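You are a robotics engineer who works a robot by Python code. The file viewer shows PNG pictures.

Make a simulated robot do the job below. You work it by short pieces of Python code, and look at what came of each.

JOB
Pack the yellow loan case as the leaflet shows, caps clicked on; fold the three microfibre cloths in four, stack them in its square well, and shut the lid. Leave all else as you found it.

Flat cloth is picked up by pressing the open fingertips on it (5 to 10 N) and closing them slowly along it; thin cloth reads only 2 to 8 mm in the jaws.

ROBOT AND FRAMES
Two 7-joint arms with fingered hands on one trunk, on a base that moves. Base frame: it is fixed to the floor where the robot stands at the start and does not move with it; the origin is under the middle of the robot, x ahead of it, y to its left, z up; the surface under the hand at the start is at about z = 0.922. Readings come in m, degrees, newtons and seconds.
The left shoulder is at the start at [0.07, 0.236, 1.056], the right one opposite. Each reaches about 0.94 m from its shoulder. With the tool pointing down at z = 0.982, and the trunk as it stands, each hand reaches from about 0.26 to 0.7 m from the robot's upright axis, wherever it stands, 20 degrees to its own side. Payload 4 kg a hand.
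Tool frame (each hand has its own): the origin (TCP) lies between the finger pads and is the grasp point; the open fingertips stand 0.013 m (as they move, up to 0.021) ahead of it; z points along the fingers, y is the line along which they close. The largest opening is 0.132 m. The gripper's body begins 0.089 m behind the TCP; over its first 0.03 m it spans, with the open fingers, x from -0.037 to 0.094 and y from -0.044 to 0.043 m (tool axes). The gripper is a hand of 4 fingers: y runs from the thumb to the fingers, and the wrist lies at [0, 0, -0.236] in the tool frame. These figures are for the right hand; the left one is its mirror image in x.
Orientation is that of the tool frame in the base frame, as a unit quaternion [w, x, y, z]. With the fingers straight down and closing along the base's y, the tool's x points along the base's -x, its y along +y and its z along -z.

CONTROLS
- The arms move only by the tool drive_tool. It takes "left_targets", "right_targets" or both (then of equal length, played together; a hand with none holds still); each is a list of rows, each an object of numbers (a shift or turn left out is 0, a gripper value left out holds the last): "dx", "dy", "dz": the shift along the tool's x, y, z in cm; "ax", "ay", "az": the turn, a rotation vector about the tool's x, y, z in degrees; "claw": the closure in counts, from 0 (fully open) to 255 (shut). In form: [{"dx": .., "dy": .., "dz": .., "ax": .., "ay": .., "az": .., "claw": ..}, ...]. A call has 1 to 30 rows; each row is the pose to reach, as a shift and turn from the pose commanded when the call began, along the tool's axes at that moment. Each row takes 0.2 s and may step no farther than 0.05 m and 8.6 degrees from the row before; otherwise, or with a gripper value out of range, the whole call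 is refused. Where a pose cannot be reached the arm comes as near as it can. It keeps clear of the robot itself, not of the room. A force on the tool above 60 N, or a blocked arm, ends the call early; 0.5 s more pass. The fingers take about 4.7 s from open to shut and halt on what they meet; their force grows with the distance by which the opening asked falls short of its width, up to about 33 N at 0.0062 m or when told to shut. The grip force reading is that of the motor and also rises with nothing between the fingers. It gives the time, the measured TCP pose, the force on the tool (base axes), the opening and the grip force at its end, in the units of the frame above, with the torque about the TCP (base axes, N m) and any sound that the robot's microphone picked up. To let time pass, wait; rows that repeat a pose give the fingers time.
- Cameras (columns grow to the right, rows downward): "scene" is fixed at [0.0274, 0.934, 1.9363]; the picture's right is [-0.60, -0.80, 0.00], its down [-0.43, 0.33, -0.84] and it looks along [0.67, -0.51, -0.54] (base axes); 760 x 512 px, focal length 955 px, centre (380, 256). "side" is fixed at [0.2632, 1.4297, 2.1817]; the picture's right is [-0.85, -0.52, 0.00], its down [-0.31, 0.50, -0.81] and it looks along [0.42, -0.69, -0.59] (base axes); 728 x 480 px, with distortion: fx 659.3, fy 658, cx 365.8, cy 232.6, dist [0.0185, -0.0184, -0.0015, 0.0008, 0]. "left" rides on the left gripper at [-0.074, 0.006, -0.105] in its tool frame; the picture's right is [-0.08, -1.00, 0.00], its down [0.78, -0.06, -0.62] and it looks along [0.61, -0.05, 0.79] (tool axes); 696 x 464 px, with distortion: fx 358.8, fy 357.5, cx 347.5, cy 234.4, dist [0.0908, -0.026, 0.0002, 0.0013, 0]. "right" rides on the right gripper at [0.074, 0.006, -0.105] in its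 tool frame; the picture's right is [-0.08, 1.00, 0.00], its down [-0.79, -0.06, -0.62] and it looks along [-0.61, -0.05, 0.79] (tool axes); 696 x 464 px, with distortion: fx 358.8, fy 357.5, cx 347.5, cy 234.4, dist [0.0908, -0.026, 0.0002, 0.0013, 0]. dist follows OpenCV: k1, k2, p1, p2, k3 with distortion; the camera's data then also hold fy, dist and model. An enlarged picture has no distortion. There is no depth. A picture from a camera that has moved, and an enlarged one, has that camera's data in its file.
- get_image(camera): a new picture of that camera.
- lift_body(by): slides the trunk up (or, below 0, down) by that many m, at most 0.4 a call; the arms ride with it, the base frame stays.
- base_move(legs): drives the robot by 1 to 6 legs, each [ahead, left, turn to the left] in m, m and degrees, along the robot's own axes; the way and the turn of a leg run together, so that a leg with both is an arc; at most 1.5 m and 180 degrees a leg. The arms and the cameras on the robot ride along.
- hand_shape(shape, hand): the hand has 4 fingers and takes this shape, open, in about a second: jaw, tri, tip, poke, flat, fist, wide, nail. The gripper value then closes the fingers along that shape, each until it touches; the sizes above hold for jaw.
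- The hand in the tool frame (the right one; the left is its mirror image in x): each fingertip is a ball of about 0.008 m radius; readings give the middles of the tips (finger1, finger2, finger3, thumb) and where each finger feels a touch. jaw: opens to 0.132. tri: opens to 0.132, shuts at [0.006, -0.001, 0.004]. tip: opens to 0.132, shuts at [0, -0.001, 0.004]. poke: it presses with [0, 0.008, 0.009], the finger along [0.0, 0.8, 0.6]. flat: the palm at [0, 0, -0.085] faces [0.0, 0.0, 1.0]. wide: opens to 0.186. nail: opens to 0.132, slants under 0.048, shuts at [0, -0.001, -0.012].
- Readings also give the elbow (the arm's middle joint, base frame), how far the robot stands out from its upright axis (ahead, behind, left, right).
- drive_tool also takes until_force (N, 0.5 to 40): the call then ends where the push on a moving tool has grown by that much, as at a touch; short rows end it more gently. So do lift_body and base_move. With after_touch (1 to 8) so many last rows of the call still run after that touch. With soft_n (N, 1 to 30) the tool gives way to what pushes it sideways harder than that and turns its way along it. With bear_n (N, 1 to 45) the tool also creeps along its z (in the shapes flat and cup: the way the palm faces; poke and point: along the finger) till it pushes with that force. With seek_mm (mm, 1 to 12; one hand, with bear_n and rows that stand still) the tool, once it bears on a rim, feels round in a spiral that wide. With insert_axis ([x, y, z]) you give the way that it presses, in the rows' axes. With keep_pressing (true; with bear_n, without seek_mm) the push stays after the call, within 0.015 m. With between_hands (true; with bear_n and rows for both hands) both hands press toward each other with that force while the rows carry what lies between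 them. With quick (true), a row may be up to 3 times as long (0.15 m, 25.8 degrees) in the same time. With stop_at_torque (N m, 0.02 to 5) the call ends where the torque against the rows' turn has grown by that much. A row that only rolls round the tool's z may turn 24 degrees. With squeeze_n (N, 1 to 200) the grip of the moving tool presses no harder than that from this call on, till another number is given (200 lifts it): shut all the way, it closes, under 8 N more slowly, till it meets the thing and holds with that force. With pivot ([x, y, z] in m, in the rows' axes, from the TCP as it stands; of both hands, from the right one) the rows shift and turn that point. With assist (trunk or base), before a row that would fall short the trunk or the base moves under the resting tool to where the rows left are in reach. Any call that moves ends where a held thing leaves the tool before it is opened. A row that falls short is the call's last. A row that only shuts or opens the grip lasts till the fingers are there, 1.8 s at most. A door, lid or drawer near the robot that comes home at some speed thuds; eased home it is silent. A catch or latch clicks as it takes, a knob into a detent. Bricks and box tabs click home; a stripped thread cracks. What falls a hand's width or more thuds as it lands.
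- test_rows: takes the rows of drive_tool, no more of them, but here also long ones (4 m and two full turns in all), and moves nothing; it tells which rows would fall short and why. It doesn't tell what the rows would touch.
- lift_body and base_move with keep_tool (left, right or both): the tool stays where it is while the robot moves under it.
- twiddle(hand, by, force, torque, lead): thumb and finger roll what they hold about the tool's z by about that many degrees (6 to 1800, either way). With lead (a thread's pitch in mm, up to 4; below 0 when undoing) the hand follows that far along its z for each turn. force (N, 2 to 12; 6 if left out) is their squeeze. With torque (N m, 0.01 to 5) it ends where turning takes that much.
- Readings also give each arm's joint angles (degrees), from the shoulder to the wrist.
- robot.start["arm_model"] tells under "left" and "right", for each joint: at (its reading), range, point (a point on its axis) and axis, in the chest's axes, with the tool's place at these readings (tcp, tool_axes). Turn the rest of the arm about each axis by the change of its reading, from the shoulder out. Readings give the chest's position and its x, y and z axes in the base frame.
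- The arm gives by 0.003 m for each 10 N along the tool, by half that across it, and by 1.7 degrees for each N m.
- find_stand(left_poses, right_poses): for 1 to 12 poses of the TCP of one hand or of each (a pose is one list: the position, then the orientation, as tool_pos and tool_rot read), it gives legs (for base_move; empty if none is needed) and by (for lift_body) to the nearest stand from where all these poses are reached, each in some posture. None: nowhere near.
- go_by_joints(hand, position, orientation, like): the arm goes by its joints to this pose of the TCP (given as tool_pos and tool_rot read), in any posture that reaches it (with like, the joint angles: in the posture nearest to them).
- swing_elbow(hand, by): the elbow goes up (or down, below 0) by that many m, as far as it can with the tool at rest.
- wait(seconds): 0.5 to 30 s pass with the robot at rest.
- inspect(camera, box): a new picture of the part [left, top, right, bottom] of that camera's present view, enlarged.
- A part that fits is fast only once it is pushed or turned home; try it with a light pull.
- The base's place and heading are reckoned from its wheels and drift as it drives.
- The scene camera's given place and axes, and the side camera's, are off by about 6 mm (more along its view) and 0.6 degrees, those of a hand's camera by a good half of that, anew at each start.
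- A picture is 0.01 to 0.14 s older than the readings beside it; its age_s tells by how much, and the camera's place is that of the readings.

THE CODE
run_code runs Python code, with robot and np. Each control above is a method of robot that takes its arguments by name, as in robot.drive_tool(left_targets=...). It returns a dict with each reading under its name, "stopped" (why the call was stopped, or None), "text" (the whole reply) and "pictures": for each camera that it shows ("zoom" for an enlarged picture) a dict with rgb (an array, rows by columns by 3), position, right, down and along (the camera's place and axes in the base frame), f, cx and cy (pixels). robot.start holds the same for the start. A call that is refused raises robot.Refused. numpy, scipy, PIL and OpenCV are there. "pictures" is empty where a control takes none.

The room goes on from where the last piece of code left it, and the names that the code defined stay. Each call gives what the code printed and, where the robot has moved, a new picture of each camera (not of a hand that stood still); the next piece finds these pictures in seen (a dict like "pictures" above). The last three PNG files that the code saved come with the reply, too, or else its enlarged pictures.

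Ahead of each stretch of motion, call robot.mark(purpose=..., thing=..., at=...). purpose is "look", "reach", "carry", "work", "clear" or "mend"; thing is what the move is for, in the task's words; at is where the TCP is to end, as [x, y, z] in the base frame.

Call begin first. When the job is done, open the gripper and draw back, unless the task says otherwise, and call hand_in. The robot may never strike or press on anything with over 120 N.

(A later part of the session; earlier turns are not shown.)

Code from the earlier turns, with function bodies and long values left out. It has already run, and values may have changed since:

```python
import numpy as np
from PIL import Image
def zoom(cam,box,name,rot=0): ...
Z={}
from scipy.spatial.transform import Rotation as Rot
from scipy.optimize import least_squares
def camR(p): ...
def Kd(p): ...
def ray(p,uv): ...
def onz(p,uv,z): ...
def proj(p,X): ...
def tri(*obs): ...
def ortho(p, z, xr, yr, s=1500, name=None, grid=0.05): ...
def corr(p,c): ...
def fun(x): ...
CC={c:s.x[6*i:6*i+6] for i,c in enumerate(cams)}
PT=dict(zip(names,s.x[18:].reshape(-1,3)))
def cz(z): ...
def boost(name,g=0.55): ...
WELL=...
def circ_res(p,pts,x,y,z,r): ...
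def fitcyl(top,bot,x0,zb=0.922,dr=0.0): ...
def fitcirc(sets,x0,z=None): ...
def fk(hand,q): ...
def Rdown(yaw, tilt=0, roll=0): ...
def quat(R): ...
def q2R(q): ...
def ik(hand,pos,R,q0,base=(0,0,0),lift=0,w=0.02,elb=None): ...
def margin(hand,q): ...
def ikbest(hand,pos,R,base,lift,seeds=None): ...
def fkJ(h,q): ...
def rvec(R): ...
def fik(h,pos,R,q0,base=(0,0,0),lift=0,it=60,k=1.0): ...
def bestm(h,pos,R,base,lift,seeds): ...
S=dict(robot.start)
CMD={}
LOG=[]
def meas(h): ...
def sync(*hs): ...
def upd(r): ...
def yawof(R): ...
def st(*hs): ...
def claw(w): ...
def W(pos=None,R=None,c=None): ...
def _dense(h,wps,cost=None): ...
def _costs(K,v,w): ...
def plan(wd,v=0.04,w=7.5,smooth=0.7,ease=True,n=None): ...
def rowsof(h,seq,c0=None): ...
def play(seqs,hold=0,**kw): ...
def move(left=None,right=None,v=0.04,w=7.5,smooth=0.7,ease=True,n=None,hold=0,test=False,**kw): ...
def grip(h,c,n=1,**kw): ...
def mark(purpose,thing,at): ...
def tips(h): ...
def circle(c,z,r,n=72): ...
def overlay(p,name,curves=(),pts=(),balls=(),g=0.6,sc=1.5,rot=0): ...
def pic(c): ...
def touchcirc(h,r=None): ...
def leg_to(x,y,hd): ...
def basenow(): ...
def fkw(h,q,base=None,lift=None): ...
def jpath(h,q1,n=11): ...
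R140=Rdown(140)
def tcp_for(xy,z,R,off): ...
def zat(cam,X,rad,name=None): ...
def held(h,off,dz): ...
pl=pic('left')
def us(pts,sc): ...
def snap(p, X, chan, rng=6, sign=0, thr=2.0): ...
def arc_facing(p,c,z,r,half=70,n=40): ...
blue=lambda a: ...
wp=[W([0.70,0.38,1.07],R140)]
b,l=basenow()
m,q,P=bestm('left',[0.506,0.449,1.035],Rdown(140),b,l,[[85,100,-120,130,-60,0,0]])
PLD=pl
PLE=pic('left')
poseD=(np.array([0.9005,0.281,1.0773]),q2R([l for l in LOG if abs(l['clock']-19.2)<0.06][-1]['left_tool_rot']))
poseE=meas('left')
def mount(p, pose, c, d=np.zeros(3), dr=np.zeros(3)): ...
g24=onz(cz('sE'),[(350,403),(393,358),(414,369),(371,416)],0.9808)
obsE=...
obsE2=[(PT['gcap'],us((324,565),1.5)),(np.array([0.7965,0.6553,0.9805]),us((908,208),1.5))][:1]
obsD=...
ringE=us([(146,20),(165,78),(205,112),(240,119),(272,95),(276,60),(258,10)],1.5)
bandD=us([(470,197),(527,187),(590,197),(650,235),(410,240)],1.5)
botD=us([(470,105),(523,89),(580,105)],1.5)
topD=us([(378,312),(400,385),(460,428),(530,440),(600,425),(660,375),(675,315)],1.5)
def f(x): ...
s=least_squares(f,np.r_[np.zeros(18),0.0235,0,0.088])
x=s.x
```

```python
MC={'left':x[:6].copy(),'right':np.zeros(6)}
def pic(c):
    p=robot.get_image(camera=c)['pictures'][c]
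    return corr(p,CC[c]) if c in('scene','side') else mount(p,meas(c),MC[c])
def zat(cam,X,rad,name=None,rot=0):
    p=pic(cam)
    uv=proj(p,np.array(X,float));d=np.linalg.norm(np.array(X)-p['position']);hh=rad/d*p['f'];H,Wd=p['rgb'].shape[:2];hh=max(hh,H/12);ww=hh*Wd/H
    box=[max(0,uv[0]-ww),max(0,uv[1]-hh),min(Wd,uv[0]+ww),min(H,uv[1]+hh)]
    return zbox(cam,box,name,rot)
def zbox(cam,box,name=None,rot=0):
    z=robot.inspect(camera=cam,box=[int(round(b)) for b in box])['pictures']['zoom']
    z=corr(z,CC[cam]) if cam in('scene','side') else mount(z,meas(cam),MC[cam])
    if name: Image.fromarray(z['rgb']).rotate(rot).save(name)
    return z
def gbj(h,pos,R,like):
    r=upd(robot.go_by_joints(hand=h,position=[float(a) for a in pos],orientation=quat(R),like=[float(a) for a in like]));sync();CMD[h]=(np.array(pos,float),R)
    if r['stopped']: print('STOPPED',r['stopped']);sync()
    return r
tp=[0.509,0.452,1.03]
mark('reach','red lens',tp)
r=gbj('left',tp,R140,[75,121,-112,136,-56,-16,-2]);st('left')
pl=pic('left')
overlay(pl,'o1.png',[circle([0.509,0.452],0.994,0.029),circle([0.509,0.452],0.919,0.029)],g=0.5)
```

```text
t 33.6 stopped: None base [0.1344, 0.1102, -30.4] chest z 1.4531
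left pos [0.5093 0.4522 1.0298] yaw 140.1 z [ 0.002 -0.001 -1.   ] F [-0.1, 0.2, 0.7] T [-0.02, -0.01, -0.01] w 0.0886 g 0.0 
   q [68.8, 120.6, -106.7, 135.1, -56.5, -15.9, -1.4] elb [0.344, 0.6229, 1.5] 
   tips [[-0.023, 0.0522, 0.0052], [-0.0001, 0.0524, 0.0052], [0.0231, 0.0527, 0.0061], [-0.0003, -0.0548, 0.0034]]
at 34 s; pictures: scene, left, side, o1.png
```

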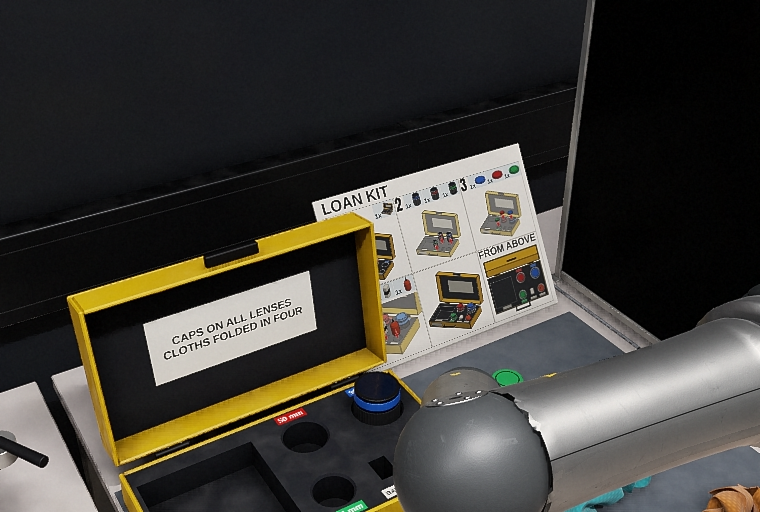

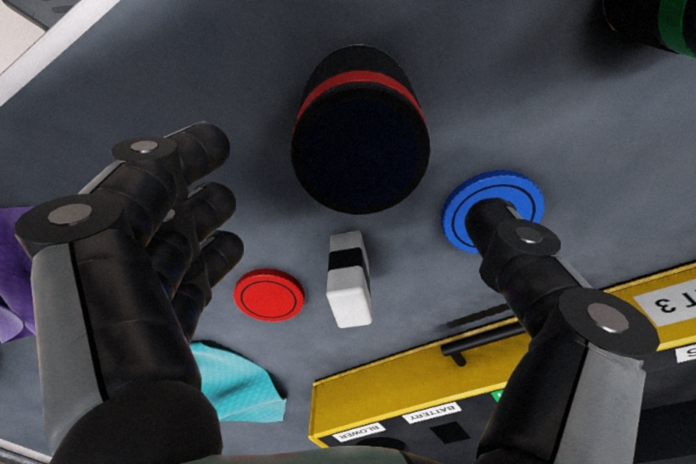

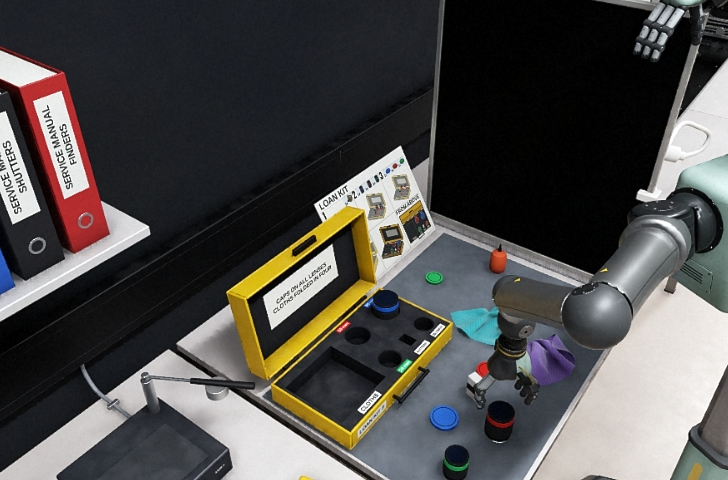

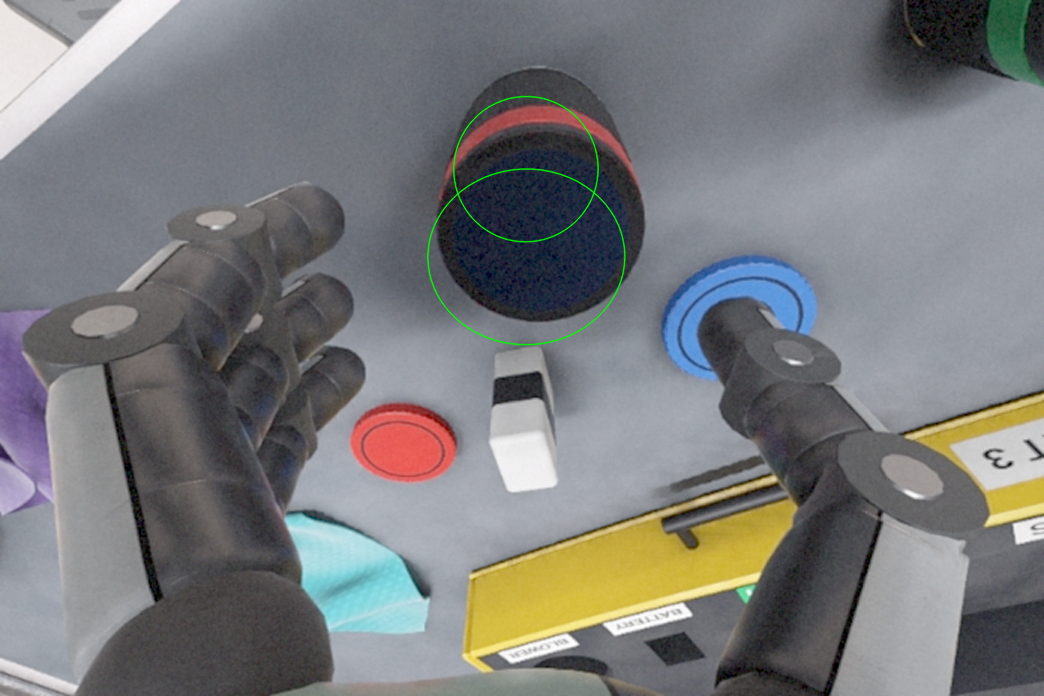

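```python
PLF=pl;poseF=meas('left')
top=us([(437,228),(455,280),(500,313),(545,321),(600,304),(636,262),(645,215)],1.5);bot=us([(500,77),(535,67),(575,77)],1.5)
for zb in (0.917,0.92,0.923): print(zb,fitcyl([(pl,top)],[(pl,bot)],[0.5,0.46,0.029,0.995],zb=zb))
print('fixed r',least_squares(lambda v:np.r_[circ_res(pl,top,v[0],v[1],v[2]+0.075,0.0295),circ_res(pl,bot,v[0],v[1],v[2],0.0298)]*1000,[0.5,0.46,0.92]).x)
for z in (0.928,0.932):
    print('rcap',fitcirc([(pl,us([(362,447),(400,421),(446,449),(408,476)],1.5))],[0.59,0.3,0.024,z],z=z)[0],'bcap',fitcirc([(pl,us([(679,330),(700,290),(755,271),(800,300),(700,362)],1.5))],[0.62,0.48,0.028,z],z=z)[0])
print('case FRb',onz(pl,us((470,573),1.5),0.924),PT['cFRb'],'bl',onz(pl,us([(498,652),(569,633),(578,645),(509,664)],1.5),0.979).mean(0),np.mean([PT['bl%d'%i] for i in range(4)],0))
```

```text
0.917 (array([0.5052, 0.4601, 0.0302, 0.99  ]), array([ 0.1, -0. , -0.3,  0. ,  0.3, -0.1, -0.1,  0.1, -0. , -0.1]))
0.92 (array([0.5044, 0.4606, 0.0298, 0.992 ]), array([ 0.1, -0. , -0.3,  0. ,  0.3, -0.1, -0.1,  0.1, -0. , -0.1]))
0.923 (array([0.5036, 0.4611, 0.0294, 0.994 ]), array([ 0.1, -0. , -0.3,  0. ,  0.3, -0.1, -0.1,  0.1, -0. , -0.1]))
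fixed r [0.5048 0.4604 0.9171]
rcap [0.5954 0.3066 0.0233] bcap [0.6199 0.4939 0.0267]
rcap [0.5925 0.3103 0.0229] bcap [0.6165 0.4939 0.0262]
case FRb [0.7227 0.2516 0.924 ] [0.7215 0.2358 0.9265] bl [0.7421 0.2962 0.979 ] [0.7439 0.2803 0.9808]
at 34 s; pictures: none, as the robot has not moved
```

```python
tp=np.array([0.5042,0.4600,0.9855])
mark('reach','red lens',tp)
move(left=[W(tp+[0,0,0.025]),W(tp,None,claw(0.076))],v=0.02,smooth=0.3)
r=grip('left',255,squeeze_n=20);st('left');print(S['left_touch'],touchcirc('left'))
```

```text
t 37.6 stopped: None base [0.1344, 0.1102, -30.4] chest z 1.4515
left pos [0.5044 0.4604 0.9855] yaw 140.0 z [ 0. -0. -1.] F [0.8, 0.4, 0.0] T [-0.07, 0.01, -0.01] w 0.0479 g 20.1 
   q [68.9, 116.9, -116.0, 130.1, -47.5, -19.1, -6.2] elb [0.3619, 0.622, 1.4868] 
   tips [[-0.0233, 0.0243, 0.0049], [0.0001, 0.0325, 0.0048], [0.0223, 0.0227, 0.0052], [-0.0001, -0.0389, 0.0029]]
[[-0.0184, 0.0209, 0.005], [-0.0004, 0.0264, 0.0047], [0.0186, 0.0178, 0.005], [0.0004, -0.0324, 0.0032]] (array([-0.0018, -0.0031,  0.0293]), array([-0.1,  0.2, -0.1,  0. ]))
at 38 s; pictures: scene, left, side
```

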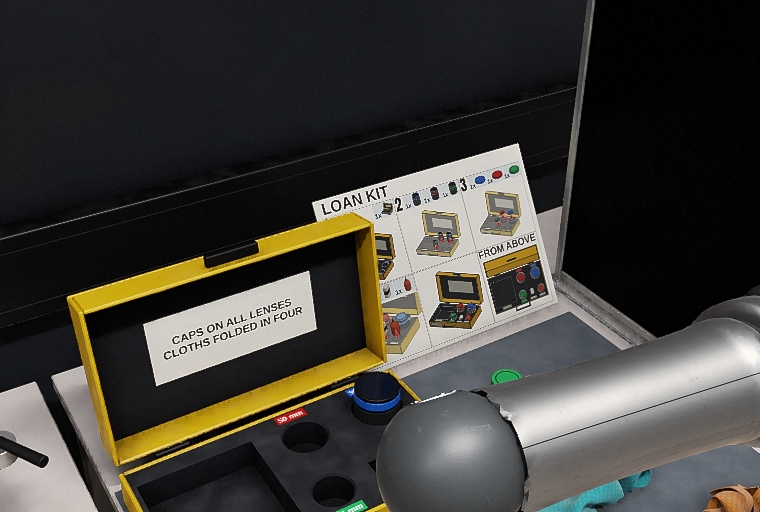

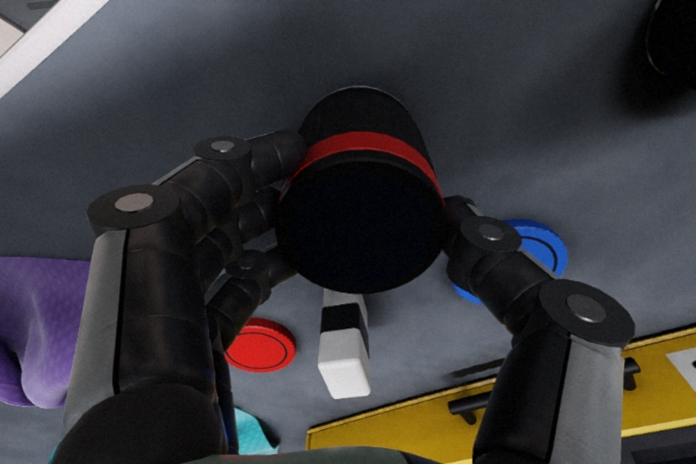

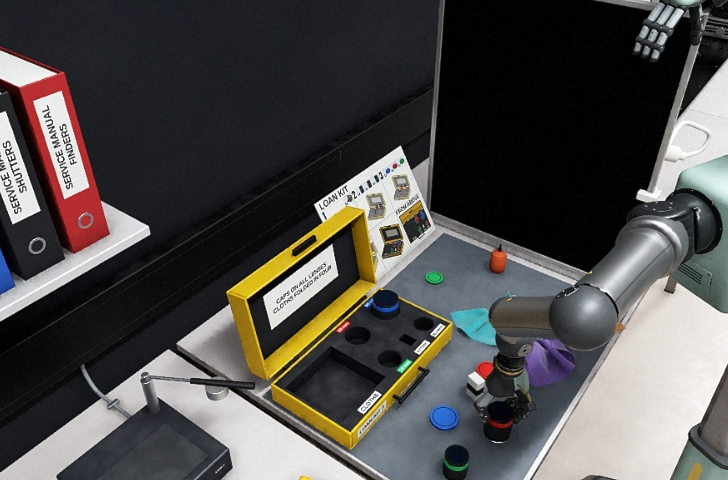

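```python
off=touchcirc('left')[0];dzb=0.9855-0.919
hov=tcp_for(WELL['red']+[0.001,0.012],1.061,R140,off)
wp=[W([0.512,0.459,1.035]),W([0.62,0.45,1.085]),W(hov+[-0.03,0,0.02]),W(hov)]
move(left=wp+[W(hov+[0,0,-0.06])],test=True)
mark('carry','red lens',hov)
r=move(left=wp);st('left')
c=held('left',off,dzb);print('told',c)
red=lambda a:a[...,0]-a[...,2]
green=lambda a:a[...,1]-a[...,0]
for cam,nm in (('scene','o1.png'),('side','o2.png')):
    z=zat(cam,[*WELL['red'],1.02],0.07);Z[cam]=z
    overlay(z,nm,[circle(WELL['red'],0.9805,0.0353)[15:60]],sc=1.3,g=0.5)
pl=pic('left')
```

```text
15 rows: every row is in reach
left fingertips at the last pose, as now bent (base frame): [[0.88, 0.406, 0.996], [0.893, 0.386, 0.996], [0.916, 0.378, 0.996], [0.938, 0.441, 0.998]]
t 41.6 stopped: None base [0.1344, 0.1102, -30.4] chest z 1.4524
left pos [0.9134 0.4097 1.0608] yaw 140.0 z [ 0.001  0.002 -1.   ] F [0.4, 0.3, -2.6] T [-0.07, 0.08, 0.0] w 0.0476 g 20.3 
   q [83.8, 58.6, -97.8, 38.9, -79.0, 7.9, -28.3] elb [0.629, 0.416, 1.4259] 
   tips [[-0.0233, 0.0243, 0.0049], [0.0001, 0.0325, 0.0048], [0.0231, 0.0215, 0.0051], [-0.0001, -0.0389, 0.0029]]
told [0.9141 0.4134 0.9943]
at 42 s; pictures: scene, left, side, o1.png, o2.png
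```

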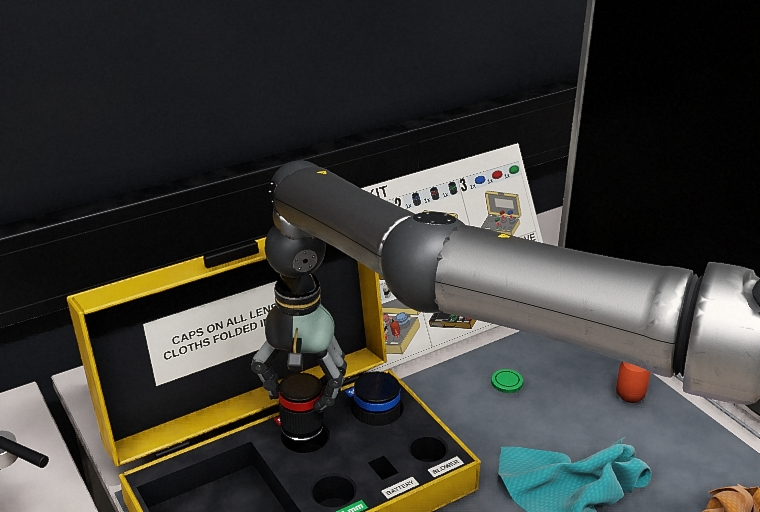

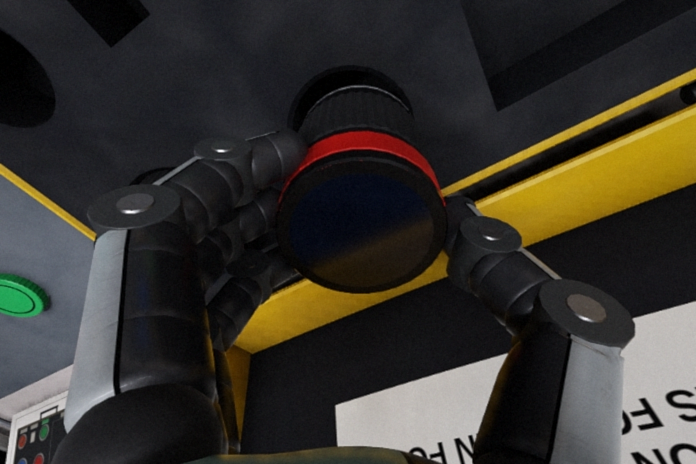

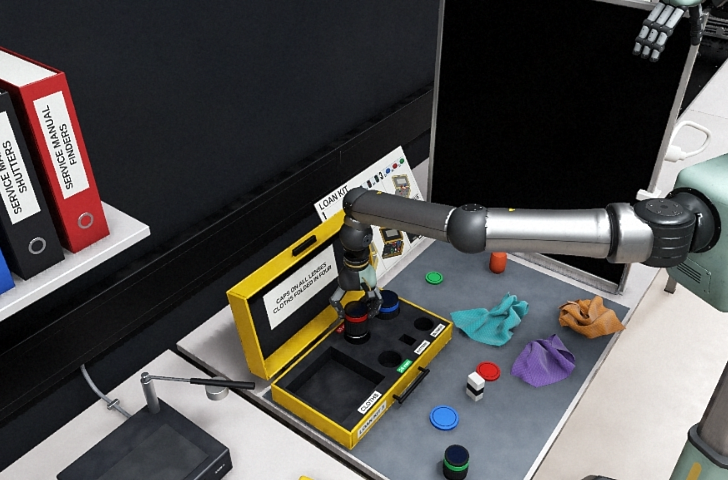

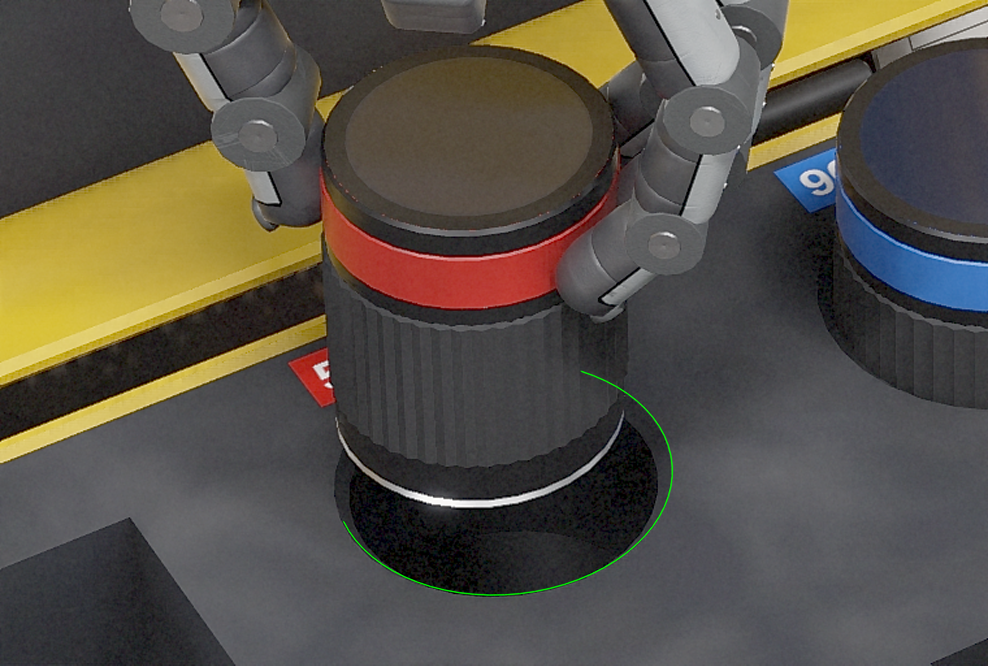

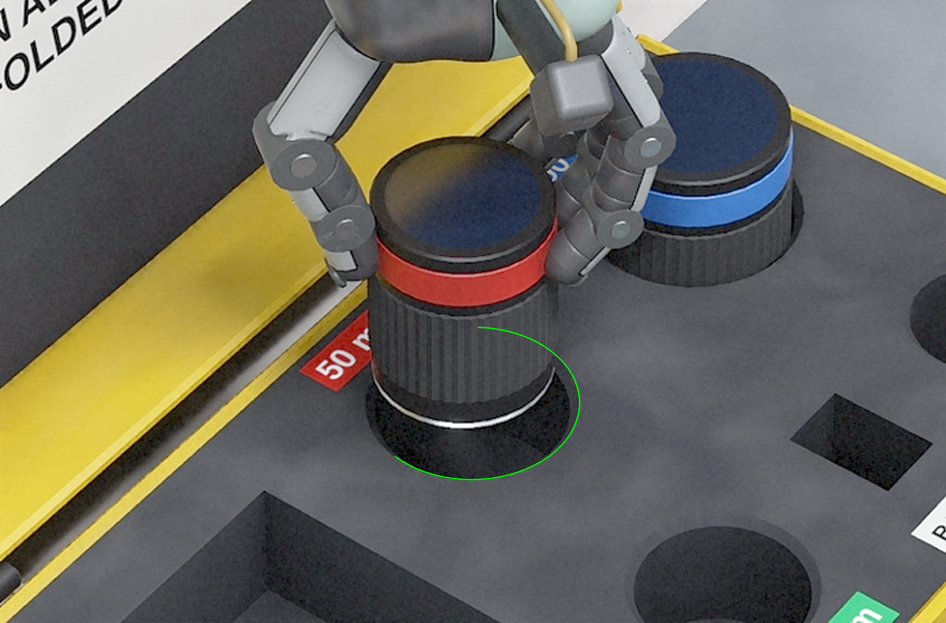

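```python
def bandfit(v0,chan,cams=('scene','side'),half=50,its=3):
    v=np.array(v0,float)
    for it in range(its):
        sets=[(Z[k],snap(Z[k],arc_facing(Z[k],v,v[3],v[2],half),chan,10 if it==0 else 5,+1)) for k in cams]
        v,e=fitcirc(sets,v)
    return v,np.abs(e).mean(),[len(s[1]) for s in sets]
v,e=fitcirc([(Z['scene'],us([(337,425),(375,478),(420,499),(475,507),(540,496),(600,460),(624,418)],1.3)),(Z['side'],us([(373,370),(392,403),(425,422),(465,429),(510,421),(542,398),(555,368)],1.3))],[0.914,0.406,0.03,0.997]);print(v,e)
print(bandfit([v[0],v[1],0.0295,v[3]+0.066],red))
Z['hl']=zbox('left',[260,40,450,167],'z1.png');boost('z1.png',0.45)
```

```text
[0.913  0.4067 0.0299 1.002 ] [ 0.2 -0.4 -0.5 -0.2 -0.1  0.  -0.   0.1 -0.1  0.   0.4  0.7  0.1 -0.3]
(array([0.9141, 0.4053, 0.0298, 1.0676]), np.float64(0.08499999999999999), [40, 40])
at 42 s; pictures: z1.png
```

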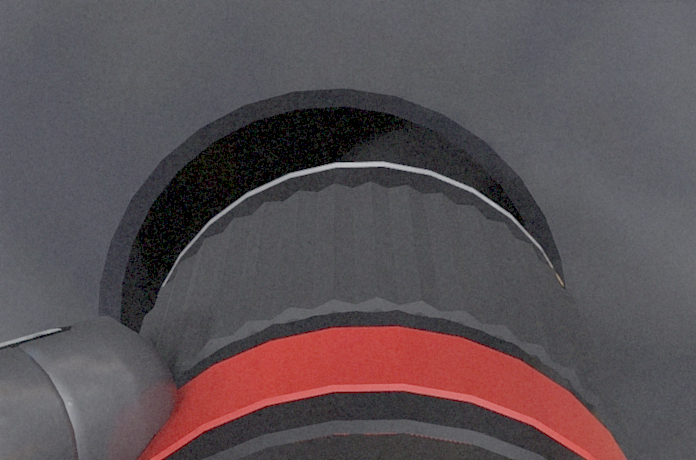

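```python
def fitr(p,pts,r,x0):
    s=least_squares(lambda v:circ_res(p,pts,v[0],v[1],v[2],r)*1000,x0);return s.x
a=fitr(Z['hl'],[(99,310),(112,235),(155,165),(230,110),(330,89),(420,102),(500,155),(545,220),(564,285)],0.0353,[0.914,0.41,0.975])
b_=fitr(Z['hl'],[(162,287),(200,225),(270,178),(360,161),(450,176),(520,222),(562,285)],0.0299,[0.914,0.41,0.995])
print(a,b_,a-b_)
d=np.r_[0.5*(a-b_)[:2]+0.5*(WELL['red']-np.array([0.9135,0.406])),0];print(d)
assert np.linalg.norm(d-np.array([-0.0005,-0.0037,0]))<0.002
p0=meas('left')[0];sync('left');CMD['left']=(CMD['left'][0],R140)
mark('carry','red lens',p0+d+[0,0,-0.066])
r=move(left=[W(p0+d+[0,0,-0.010]),W(p0+d+[0,0,-0.074])],v=0.012,smooth=0.2,until_force=4);st('left')
```

```text
[0.9138 0.4093 0.974 ] [0.9145 0.4134 0.9951] [-0.0007 -0.0042 -0.0212]
[-0.0006 -0.0039  0.    ]
STOPPED: stopped in row 7 (left hand): the force on the tool changed by as much as was asked; the commanded pose now lies on the row's line, as far along as the tool got
t 45.1 stopped: stopped in row 7 (left hand): the force on the tool changed by as much as was asked; the commanded pose now lies on the row's line, as far along as the tool got base [0.1344, 0.1102, -30.4] chest z 1.4527
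left pos [0.9136 0.4063 0.9978] yaw 139.8 z [ 0.001  0.004 -1.   ] F [0.1, 0.5, -1.1] T [-0.04, -0.01, 0.0] w 0.0476 g 20.0 
   q [77.1, 53.8, -102.2, 32.8, -70.6, 14.2, -27.4] elb [0.634, 0.392, 1.395] 
   tips [[-0.0233, 0.0243, 0.0049], [0.0001, 0.0325, 0.0048], [0.0231, 0.0215, 0.0051], [-0.0001, -0.0389, 0.0029]]
at 45 s; pictures: scene, left, side
```

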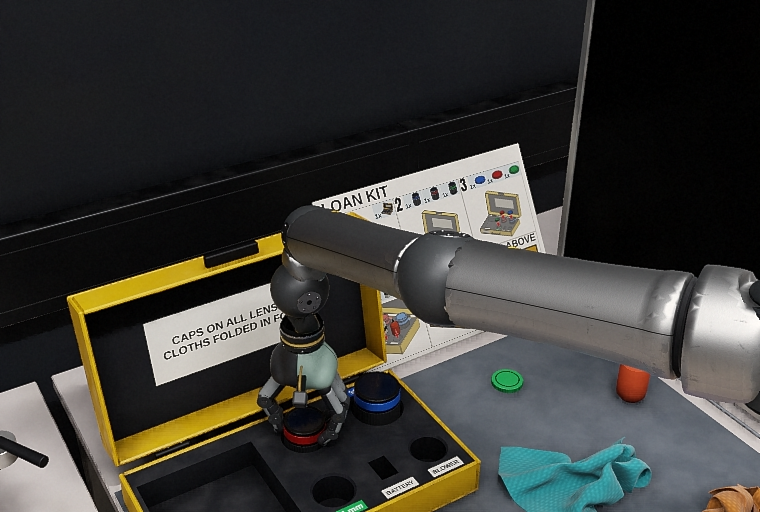

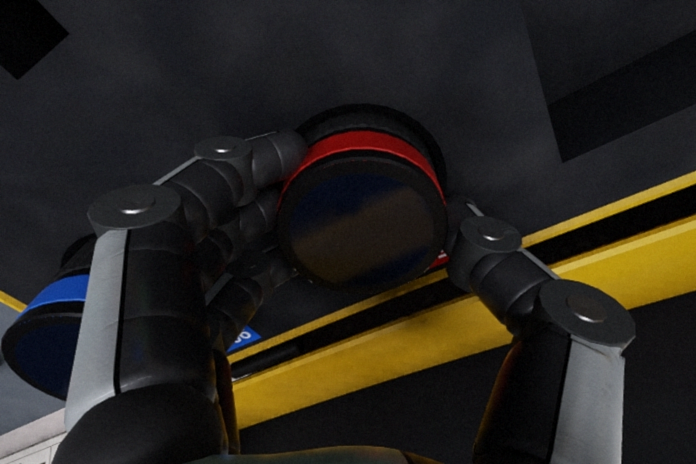

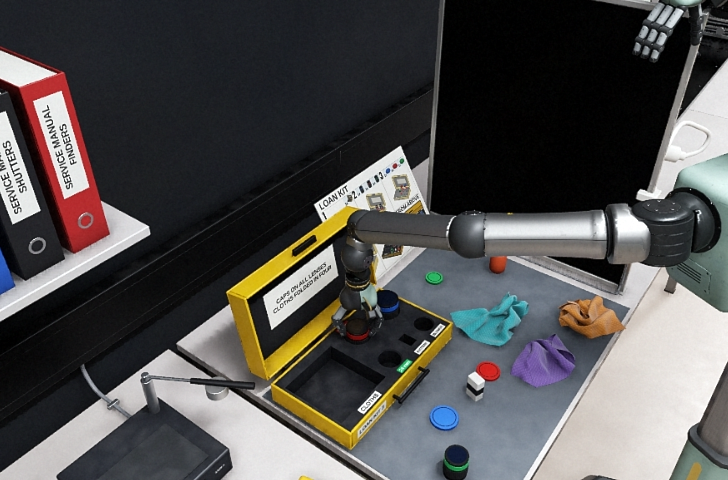

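```python
p0=meas('left')[0]
mark('clear','red lens',p0+[0,0,0.04])
grip('left',claw(0.076))
tp=np.array([0.5435,0.606,1.015])
mark('reach','green lens',tp)
move(left=[W(p0+[-0.003,0,0.045],R140),W([0.82,0.45,1.06]),W(tp+[0.02,-0.01,0.02]),W(tp)],v=0.045);st('left')
pl=pic('left')
overlay(pl,'o1.png',[circle(tp,0.98,0.0255),circle(tp,0.918,0.0255)],g=0.5)
```

```text
t 51.2 stopped: None base [0.1344, 0.1102, -30.4] chest z 1.4534
left pos [0.5421 0.6052 1.0157] yaw 140.0 z [ 0.001 -0.003 -1.   ] F [-0.4, -0.1, 0.1] T [0.01, -0.06, 0.01] w 0.0768 g 0.1 
   q [76.8, 126.6, -111.2, 108.9, -57.2, -2.3, -29.4] elb [0.3029, 0.626, 1.4839] 
   tips [[-0.0232, 0.0462, 0.0046], [0.0, 0.0463, 0.0049], [0.0229, 0.046, 0.005], [0.0003, -0.0476, 0.0042]]
at 51 s; pictures: scene, left, side, o1.png
```

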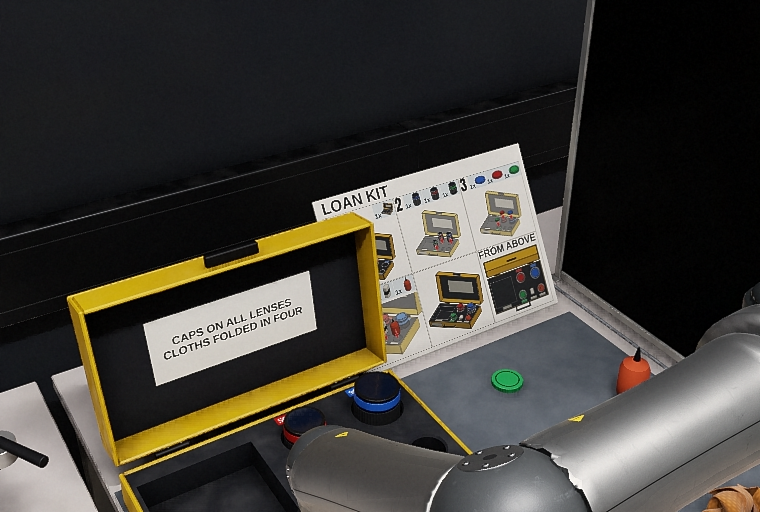

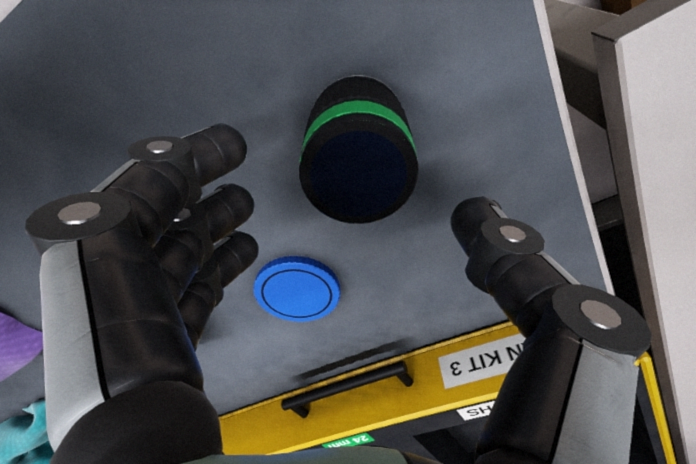

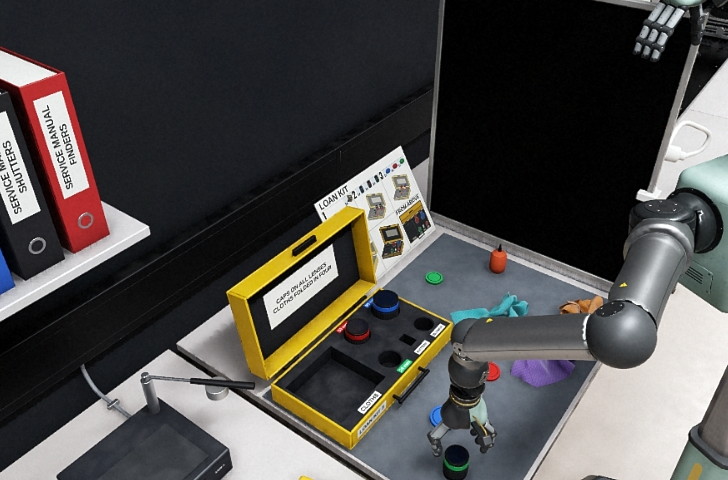

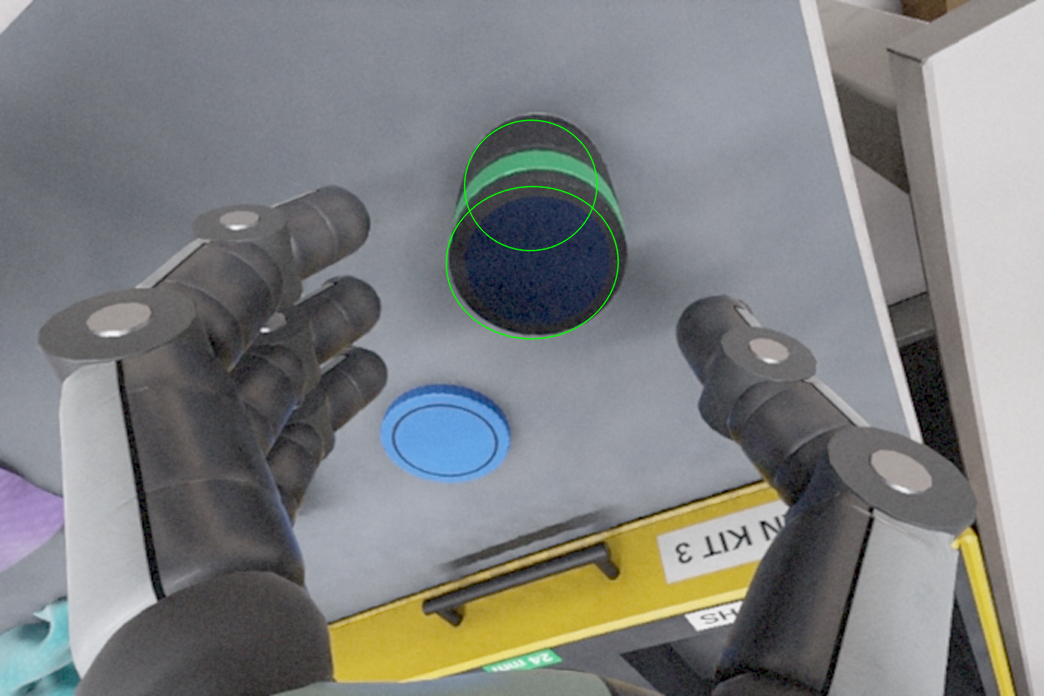

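```python
top=us([(449,258),(462,300),(495,326),(538,335),(585,322),(617,288),(627,250)],1.5);bot=us([(505,120),(535,112),(570,121)],1.5)
v,e=fitcyl([(pl,top)],[(pl,bot)],[0.54,0.6,0.026,0.98],zb=0.919);print(v,e)
tp=np.array([v[0],v[1],v[3]-0.004])+R140@np.array([-0.001,-0.001,0])
print(tp)
mark('reach','green lens',tp)
move(left=[W(tp+[0,0,0.02],R140),W(tp,None,claw(0.066))],v=0.02,smooth=0.3)
r=grip('left',255,squeeze_n=20);st('left');print(S['left_touch'],touchcirc('left'))
```

```text
[0.5428 0.6085 0.0261 0.9801] [-0.1  0.2 -0.   0.   0.  -0.3  0.2 -0.2  0.1  0.1]
[0.5427 0.6099 0.9761]
t 54.7 stopped: None base [0.1344, 0.1102, -30.4] chest z 1.4534
left pos [0.541  0.6097 0.9763] yaw 140.0 z [-0.001 -0.002 -1.   ] F [0.2, 0.1, 0.2] T [0.05, 0.02, 0.0] w 0.0401 g 20.5 
   q [78.2, 122.8, -119.2, 104.7, -50.5, -3.0, -30.4] elb [0.3229, 0.6272, 1.4718] 
   tips [[-0.0237, 0.0207, 0.0052], [-0.0001, 0.032, 0.0048], [0.0231, 0.0206, 0.0052], [-0.0008, -0.032, 0.0032]]
[[-0.0191, 0.0159, 0.0045], [-0.0005, 0.0249, 0.0057], [0.0191, 0.0166, 0.005], [0.0004, -0.0257, 0.0032]] (array([ 0.0003, -0.0004,  0.0253]), array([ 0., -0.,  0., -0.]))
at 55 s; pictures: scene, left, side
```

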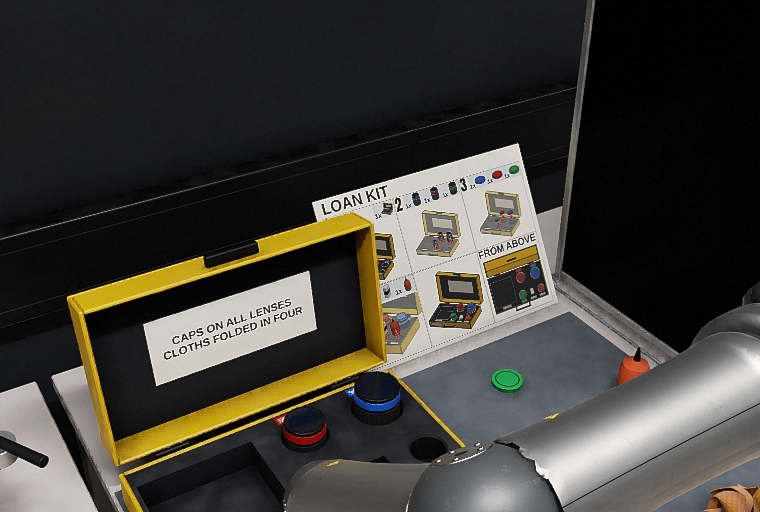

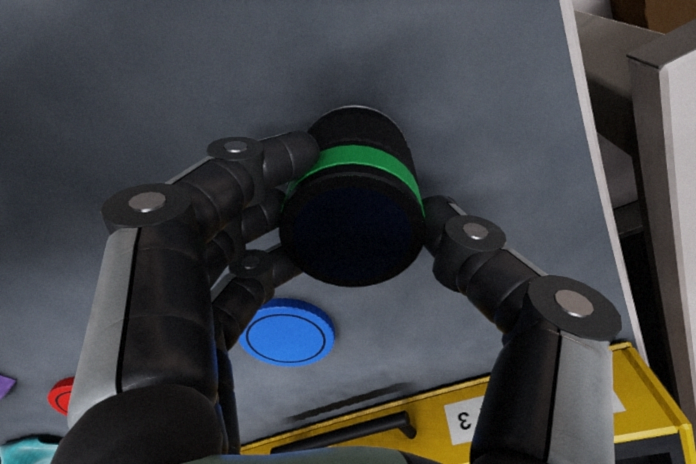

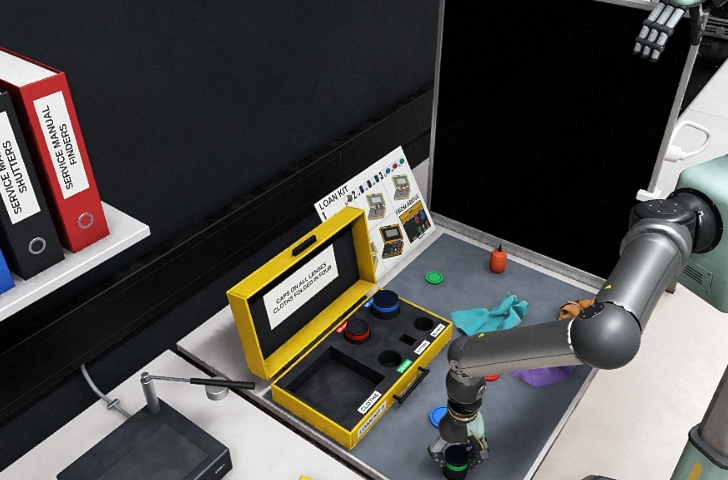

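```python
off=touchcirc('left')[0];dzb=0.9763-0.919
hov=tcp_for(WELL['green']+[0.0005,0.0085],1.049,R140,off)
wp=[W([0.55,0.603,1.025]),W([0.68,0.52,1.07]),W(hov+[-0.02,0.013,0.015]),W(hov)]
mark('carry','green lens',hov)
r=move(left=wp);st('left')
c=held('left',off,dzb);print('told',c)
for cam,nm in (('scene','o1.png'),('side','o2.png')):
    z=zat(cam,[*WELL['green'],1.02],0.06);Z[cam]=z
    overlay(z,nm,[circle(WELL['green'],0.9805,0.031)[15:60]],sc=1.0,g=0.5)
print(bandfit([*WELL['green'],0.0255,c[2]+0.005+0.053],green))
Z['hl']=zbox('left',[260,50,450,177],'z1.png');boost('z1.png',0.45)
```

```text
t 57.4 stopped: None base [0.1344, 0.1102, -30.4] chest z 1.4533
left pos [0.8013 0.4378 1.0488] yaw 140.2 z [-0.003 -0.003 -1.   ] F [-0.3, 0.1, -1.5] T [-0.01, -0.04, 0.01] w 0.0396 g 19.7 
   q [77.6, 83.2, -92.3, 81.0, -75.3, 0.9, -11.5] elb [0.5429, 0.5371, 1.437] 
   tips [[-0.0237, 0.0207, 0.0052], [-0.0001, 0.032, 0.0048], [0.0231, 0.0206, 0.0052], [-0.0008, -0.032, 0.0032]]
told [0.8016 0.4377 0.9915]
(array([0.8013, 0.4302, 0.0258, 1.0536]), np.float64(0.20875000000000005), [40, 40])
at 57 s; pictures: scene, left, side, o1.png, o2.png, z1.png
```

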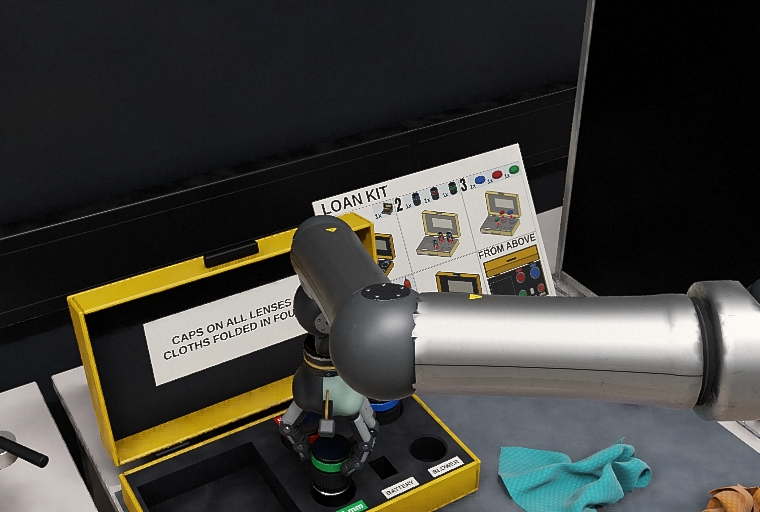

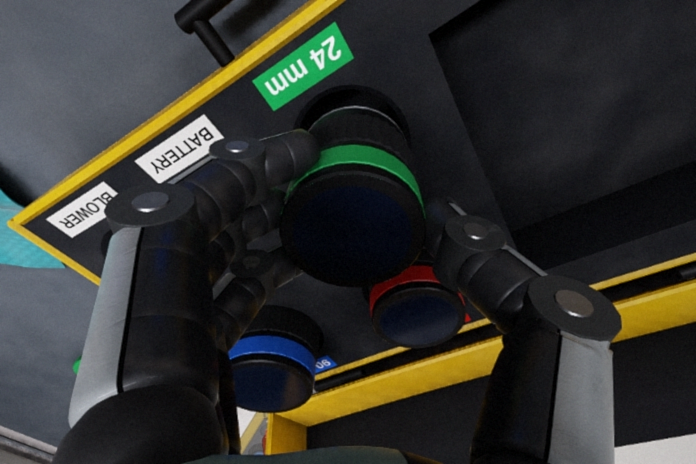

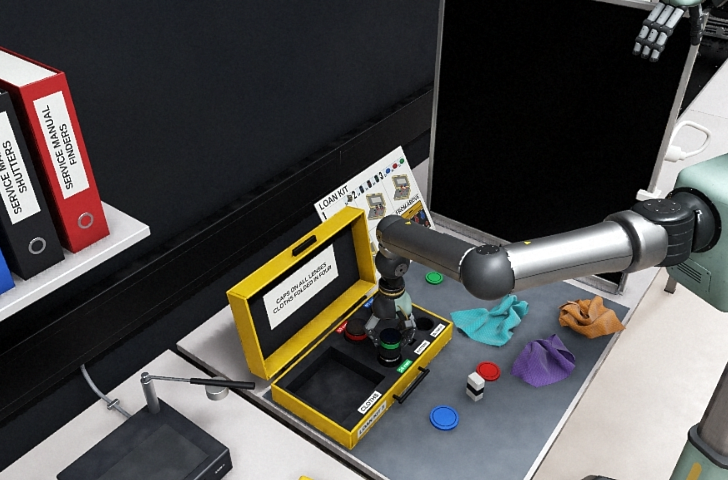

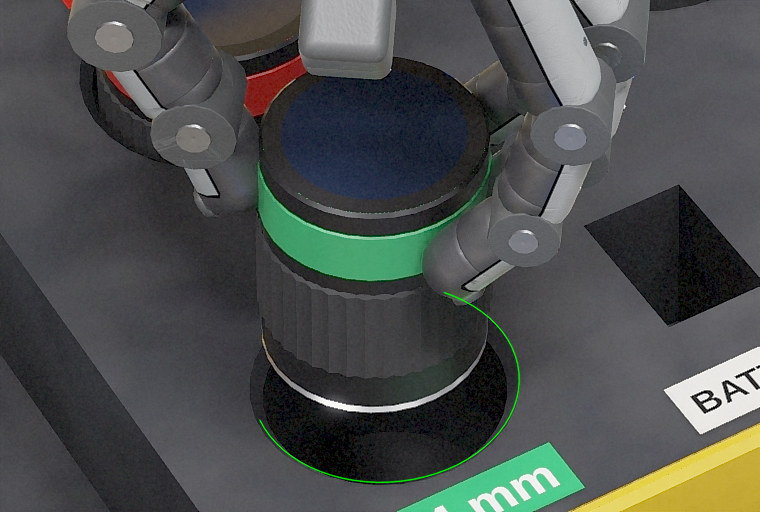

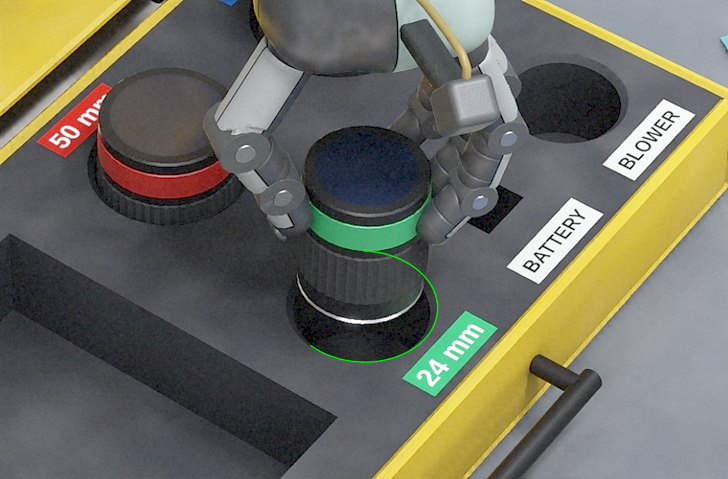

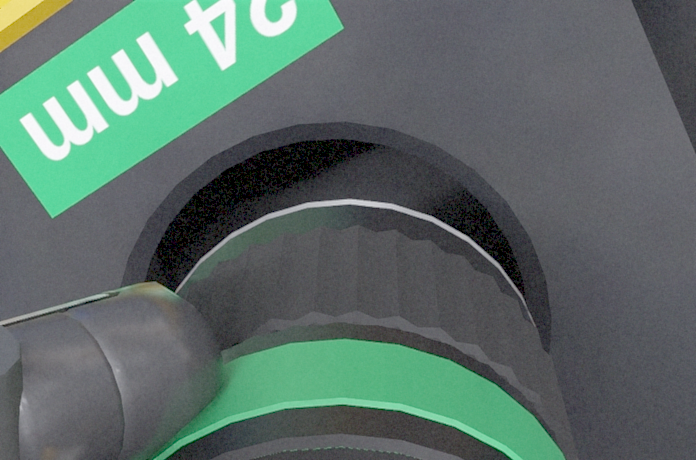

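```python
d=np.array([0.0007,-0.0012,0]);p0=CMD['left'][0].copy()
mark('carry','green lens',p0+d+[0,0,-0.06])
r=move(left=[W(p0+d+[0,0,-0.010]),W(p0+d+[0,0,-0.066])],v=0.012,smooth=0.2,until_force=3);st('left');print(S['left_touch'])
```

```text
STOPPED: stopped in row 7 (left hand): the force on the tool changed by as much as was asked; the commanded pose now lies on the row's line, as far along as the tool got
t 60.5 stopped: stopped in row 7 (left hand): the force on the tool changed by as much as was asked; the commanded pose now lies on the row's line, as far along as the tool got base [0.1344, 0.1102, -30.4] chest z 1.4532
left pos [0.8021 0.4376 0.9932] yaw 140.1 z [ 0.001 -0.003 -1.   ] F [-0.3, 0.0, -0.2] T [-0.06, 0.0, 0.0] w 0.0401 g 20.0 
   q [70.9, 80.0, -94.4, 77.2, -66.3, 1.8, -11.7] elb [0.5528, 0.5258, 1.4211] 
   tips [[-0.0231, 0.0198, 0.0055], [-0.0001, 0.032, 0.0048], [0.0231, 0.0206, 0.0052], [-0.0008, -0.032, 0.0032]]
[[-0.019, 0.0161, 0.0048], [0.001, 0.0254, 0.0046], [0.0199, 0.0172, 0.006], [0.0007, -0.0267, 0.0027]]
at 61 s; pictures: scene, left, side
```

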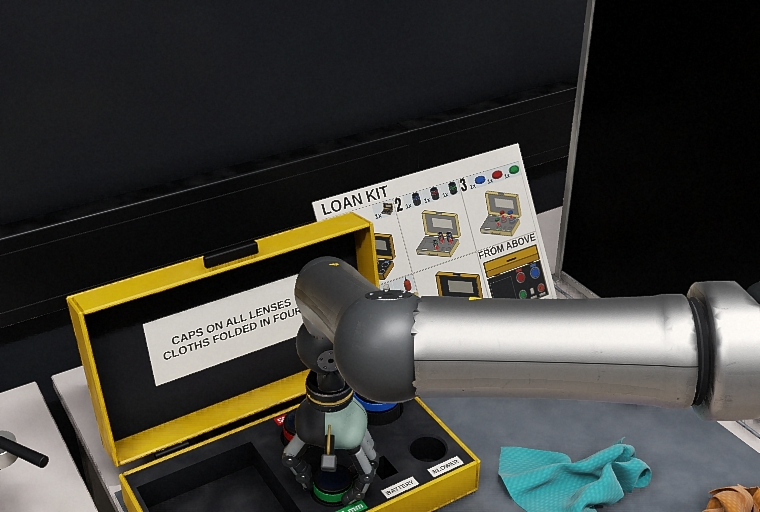

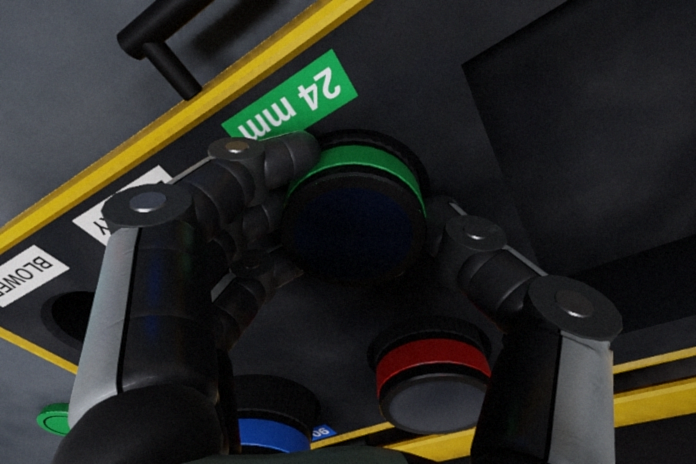

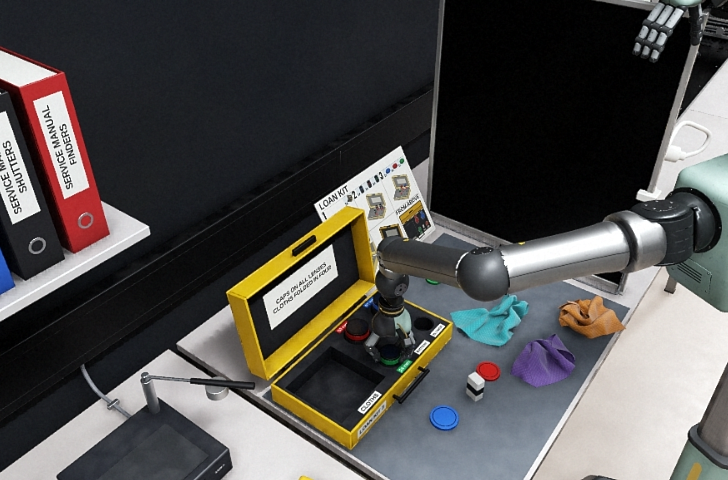

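```python
p0=meas('left')[0]
mark('clear','green lens',p0+[0,0,0.04])
grip('left',claw(0.064))
Rc=Rdown(125,0,-1.0)
print('thumb minus finger height',(Rc@np.array([0,-0.045,0.0035]))[2]-(Rc@np.array([0,0.045,0.005]))[2])
if (Rc@np.array([0,-0.045,0]))[2]>0: Rc=Rdown(125,0,1.0)
print('thumb minus finger height',(Rc@np.array([0,-0.045,0.0035]))[2]-(Rc@np.array([0,0.045,0.005]))[2])
tp=np.array([0.6235,0.4935,0.965])
mark('reach','blue cap',tp)
move(left=[W(p0+[-0.002,0,0.04],R140),W([0.70,0.475,1.035],Rdown(130),claw(0.08)),W(tp+[0.003,0,0.04],Rc,claw(0.086)),W(tp)],v=0.04);st('left')
pl=pic('left')
overlay(pl,'o1.png',[circle(tp,0.928,0.0336)],g=0.6)
for cam,nm in (('scene','z2.png'),('side','z3.png')):
    Z[cam]=zat(cam,[0.87,0.37,1.0],0.1,nm)
```

```text
thumb minus finger height -7.094503662092959e-05
thumb minus finger height -7.094503662092959e-05
t 65.1 stopped: None base [0.1344, 0.1102, -30.4] chest z 1.4526
left pos [0.624  0.4913 0.9655] yaw 125.1 z [-0.018 -0.009 -1.   ] F [-0.3, -0.2, 0.2] T [0.05, -0.04, 0.0] w 0.0839 g 0.1 
   q [65.8, 103.1, -106.7, 107.5, -50.2, -5.1, -23.2] elb [0.4419, 0.6008, 1.465] 
   tips [[-0.023, 0.0504, 0.0048], [-0.0002, 0.05, 0.0048], [0.0227, 0.0512, 0.0054], [-0.0006, -0.052, 0.0031]]
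at 65 s; pictures: scene, left, side, o1.png, z2.png, z3.png
```

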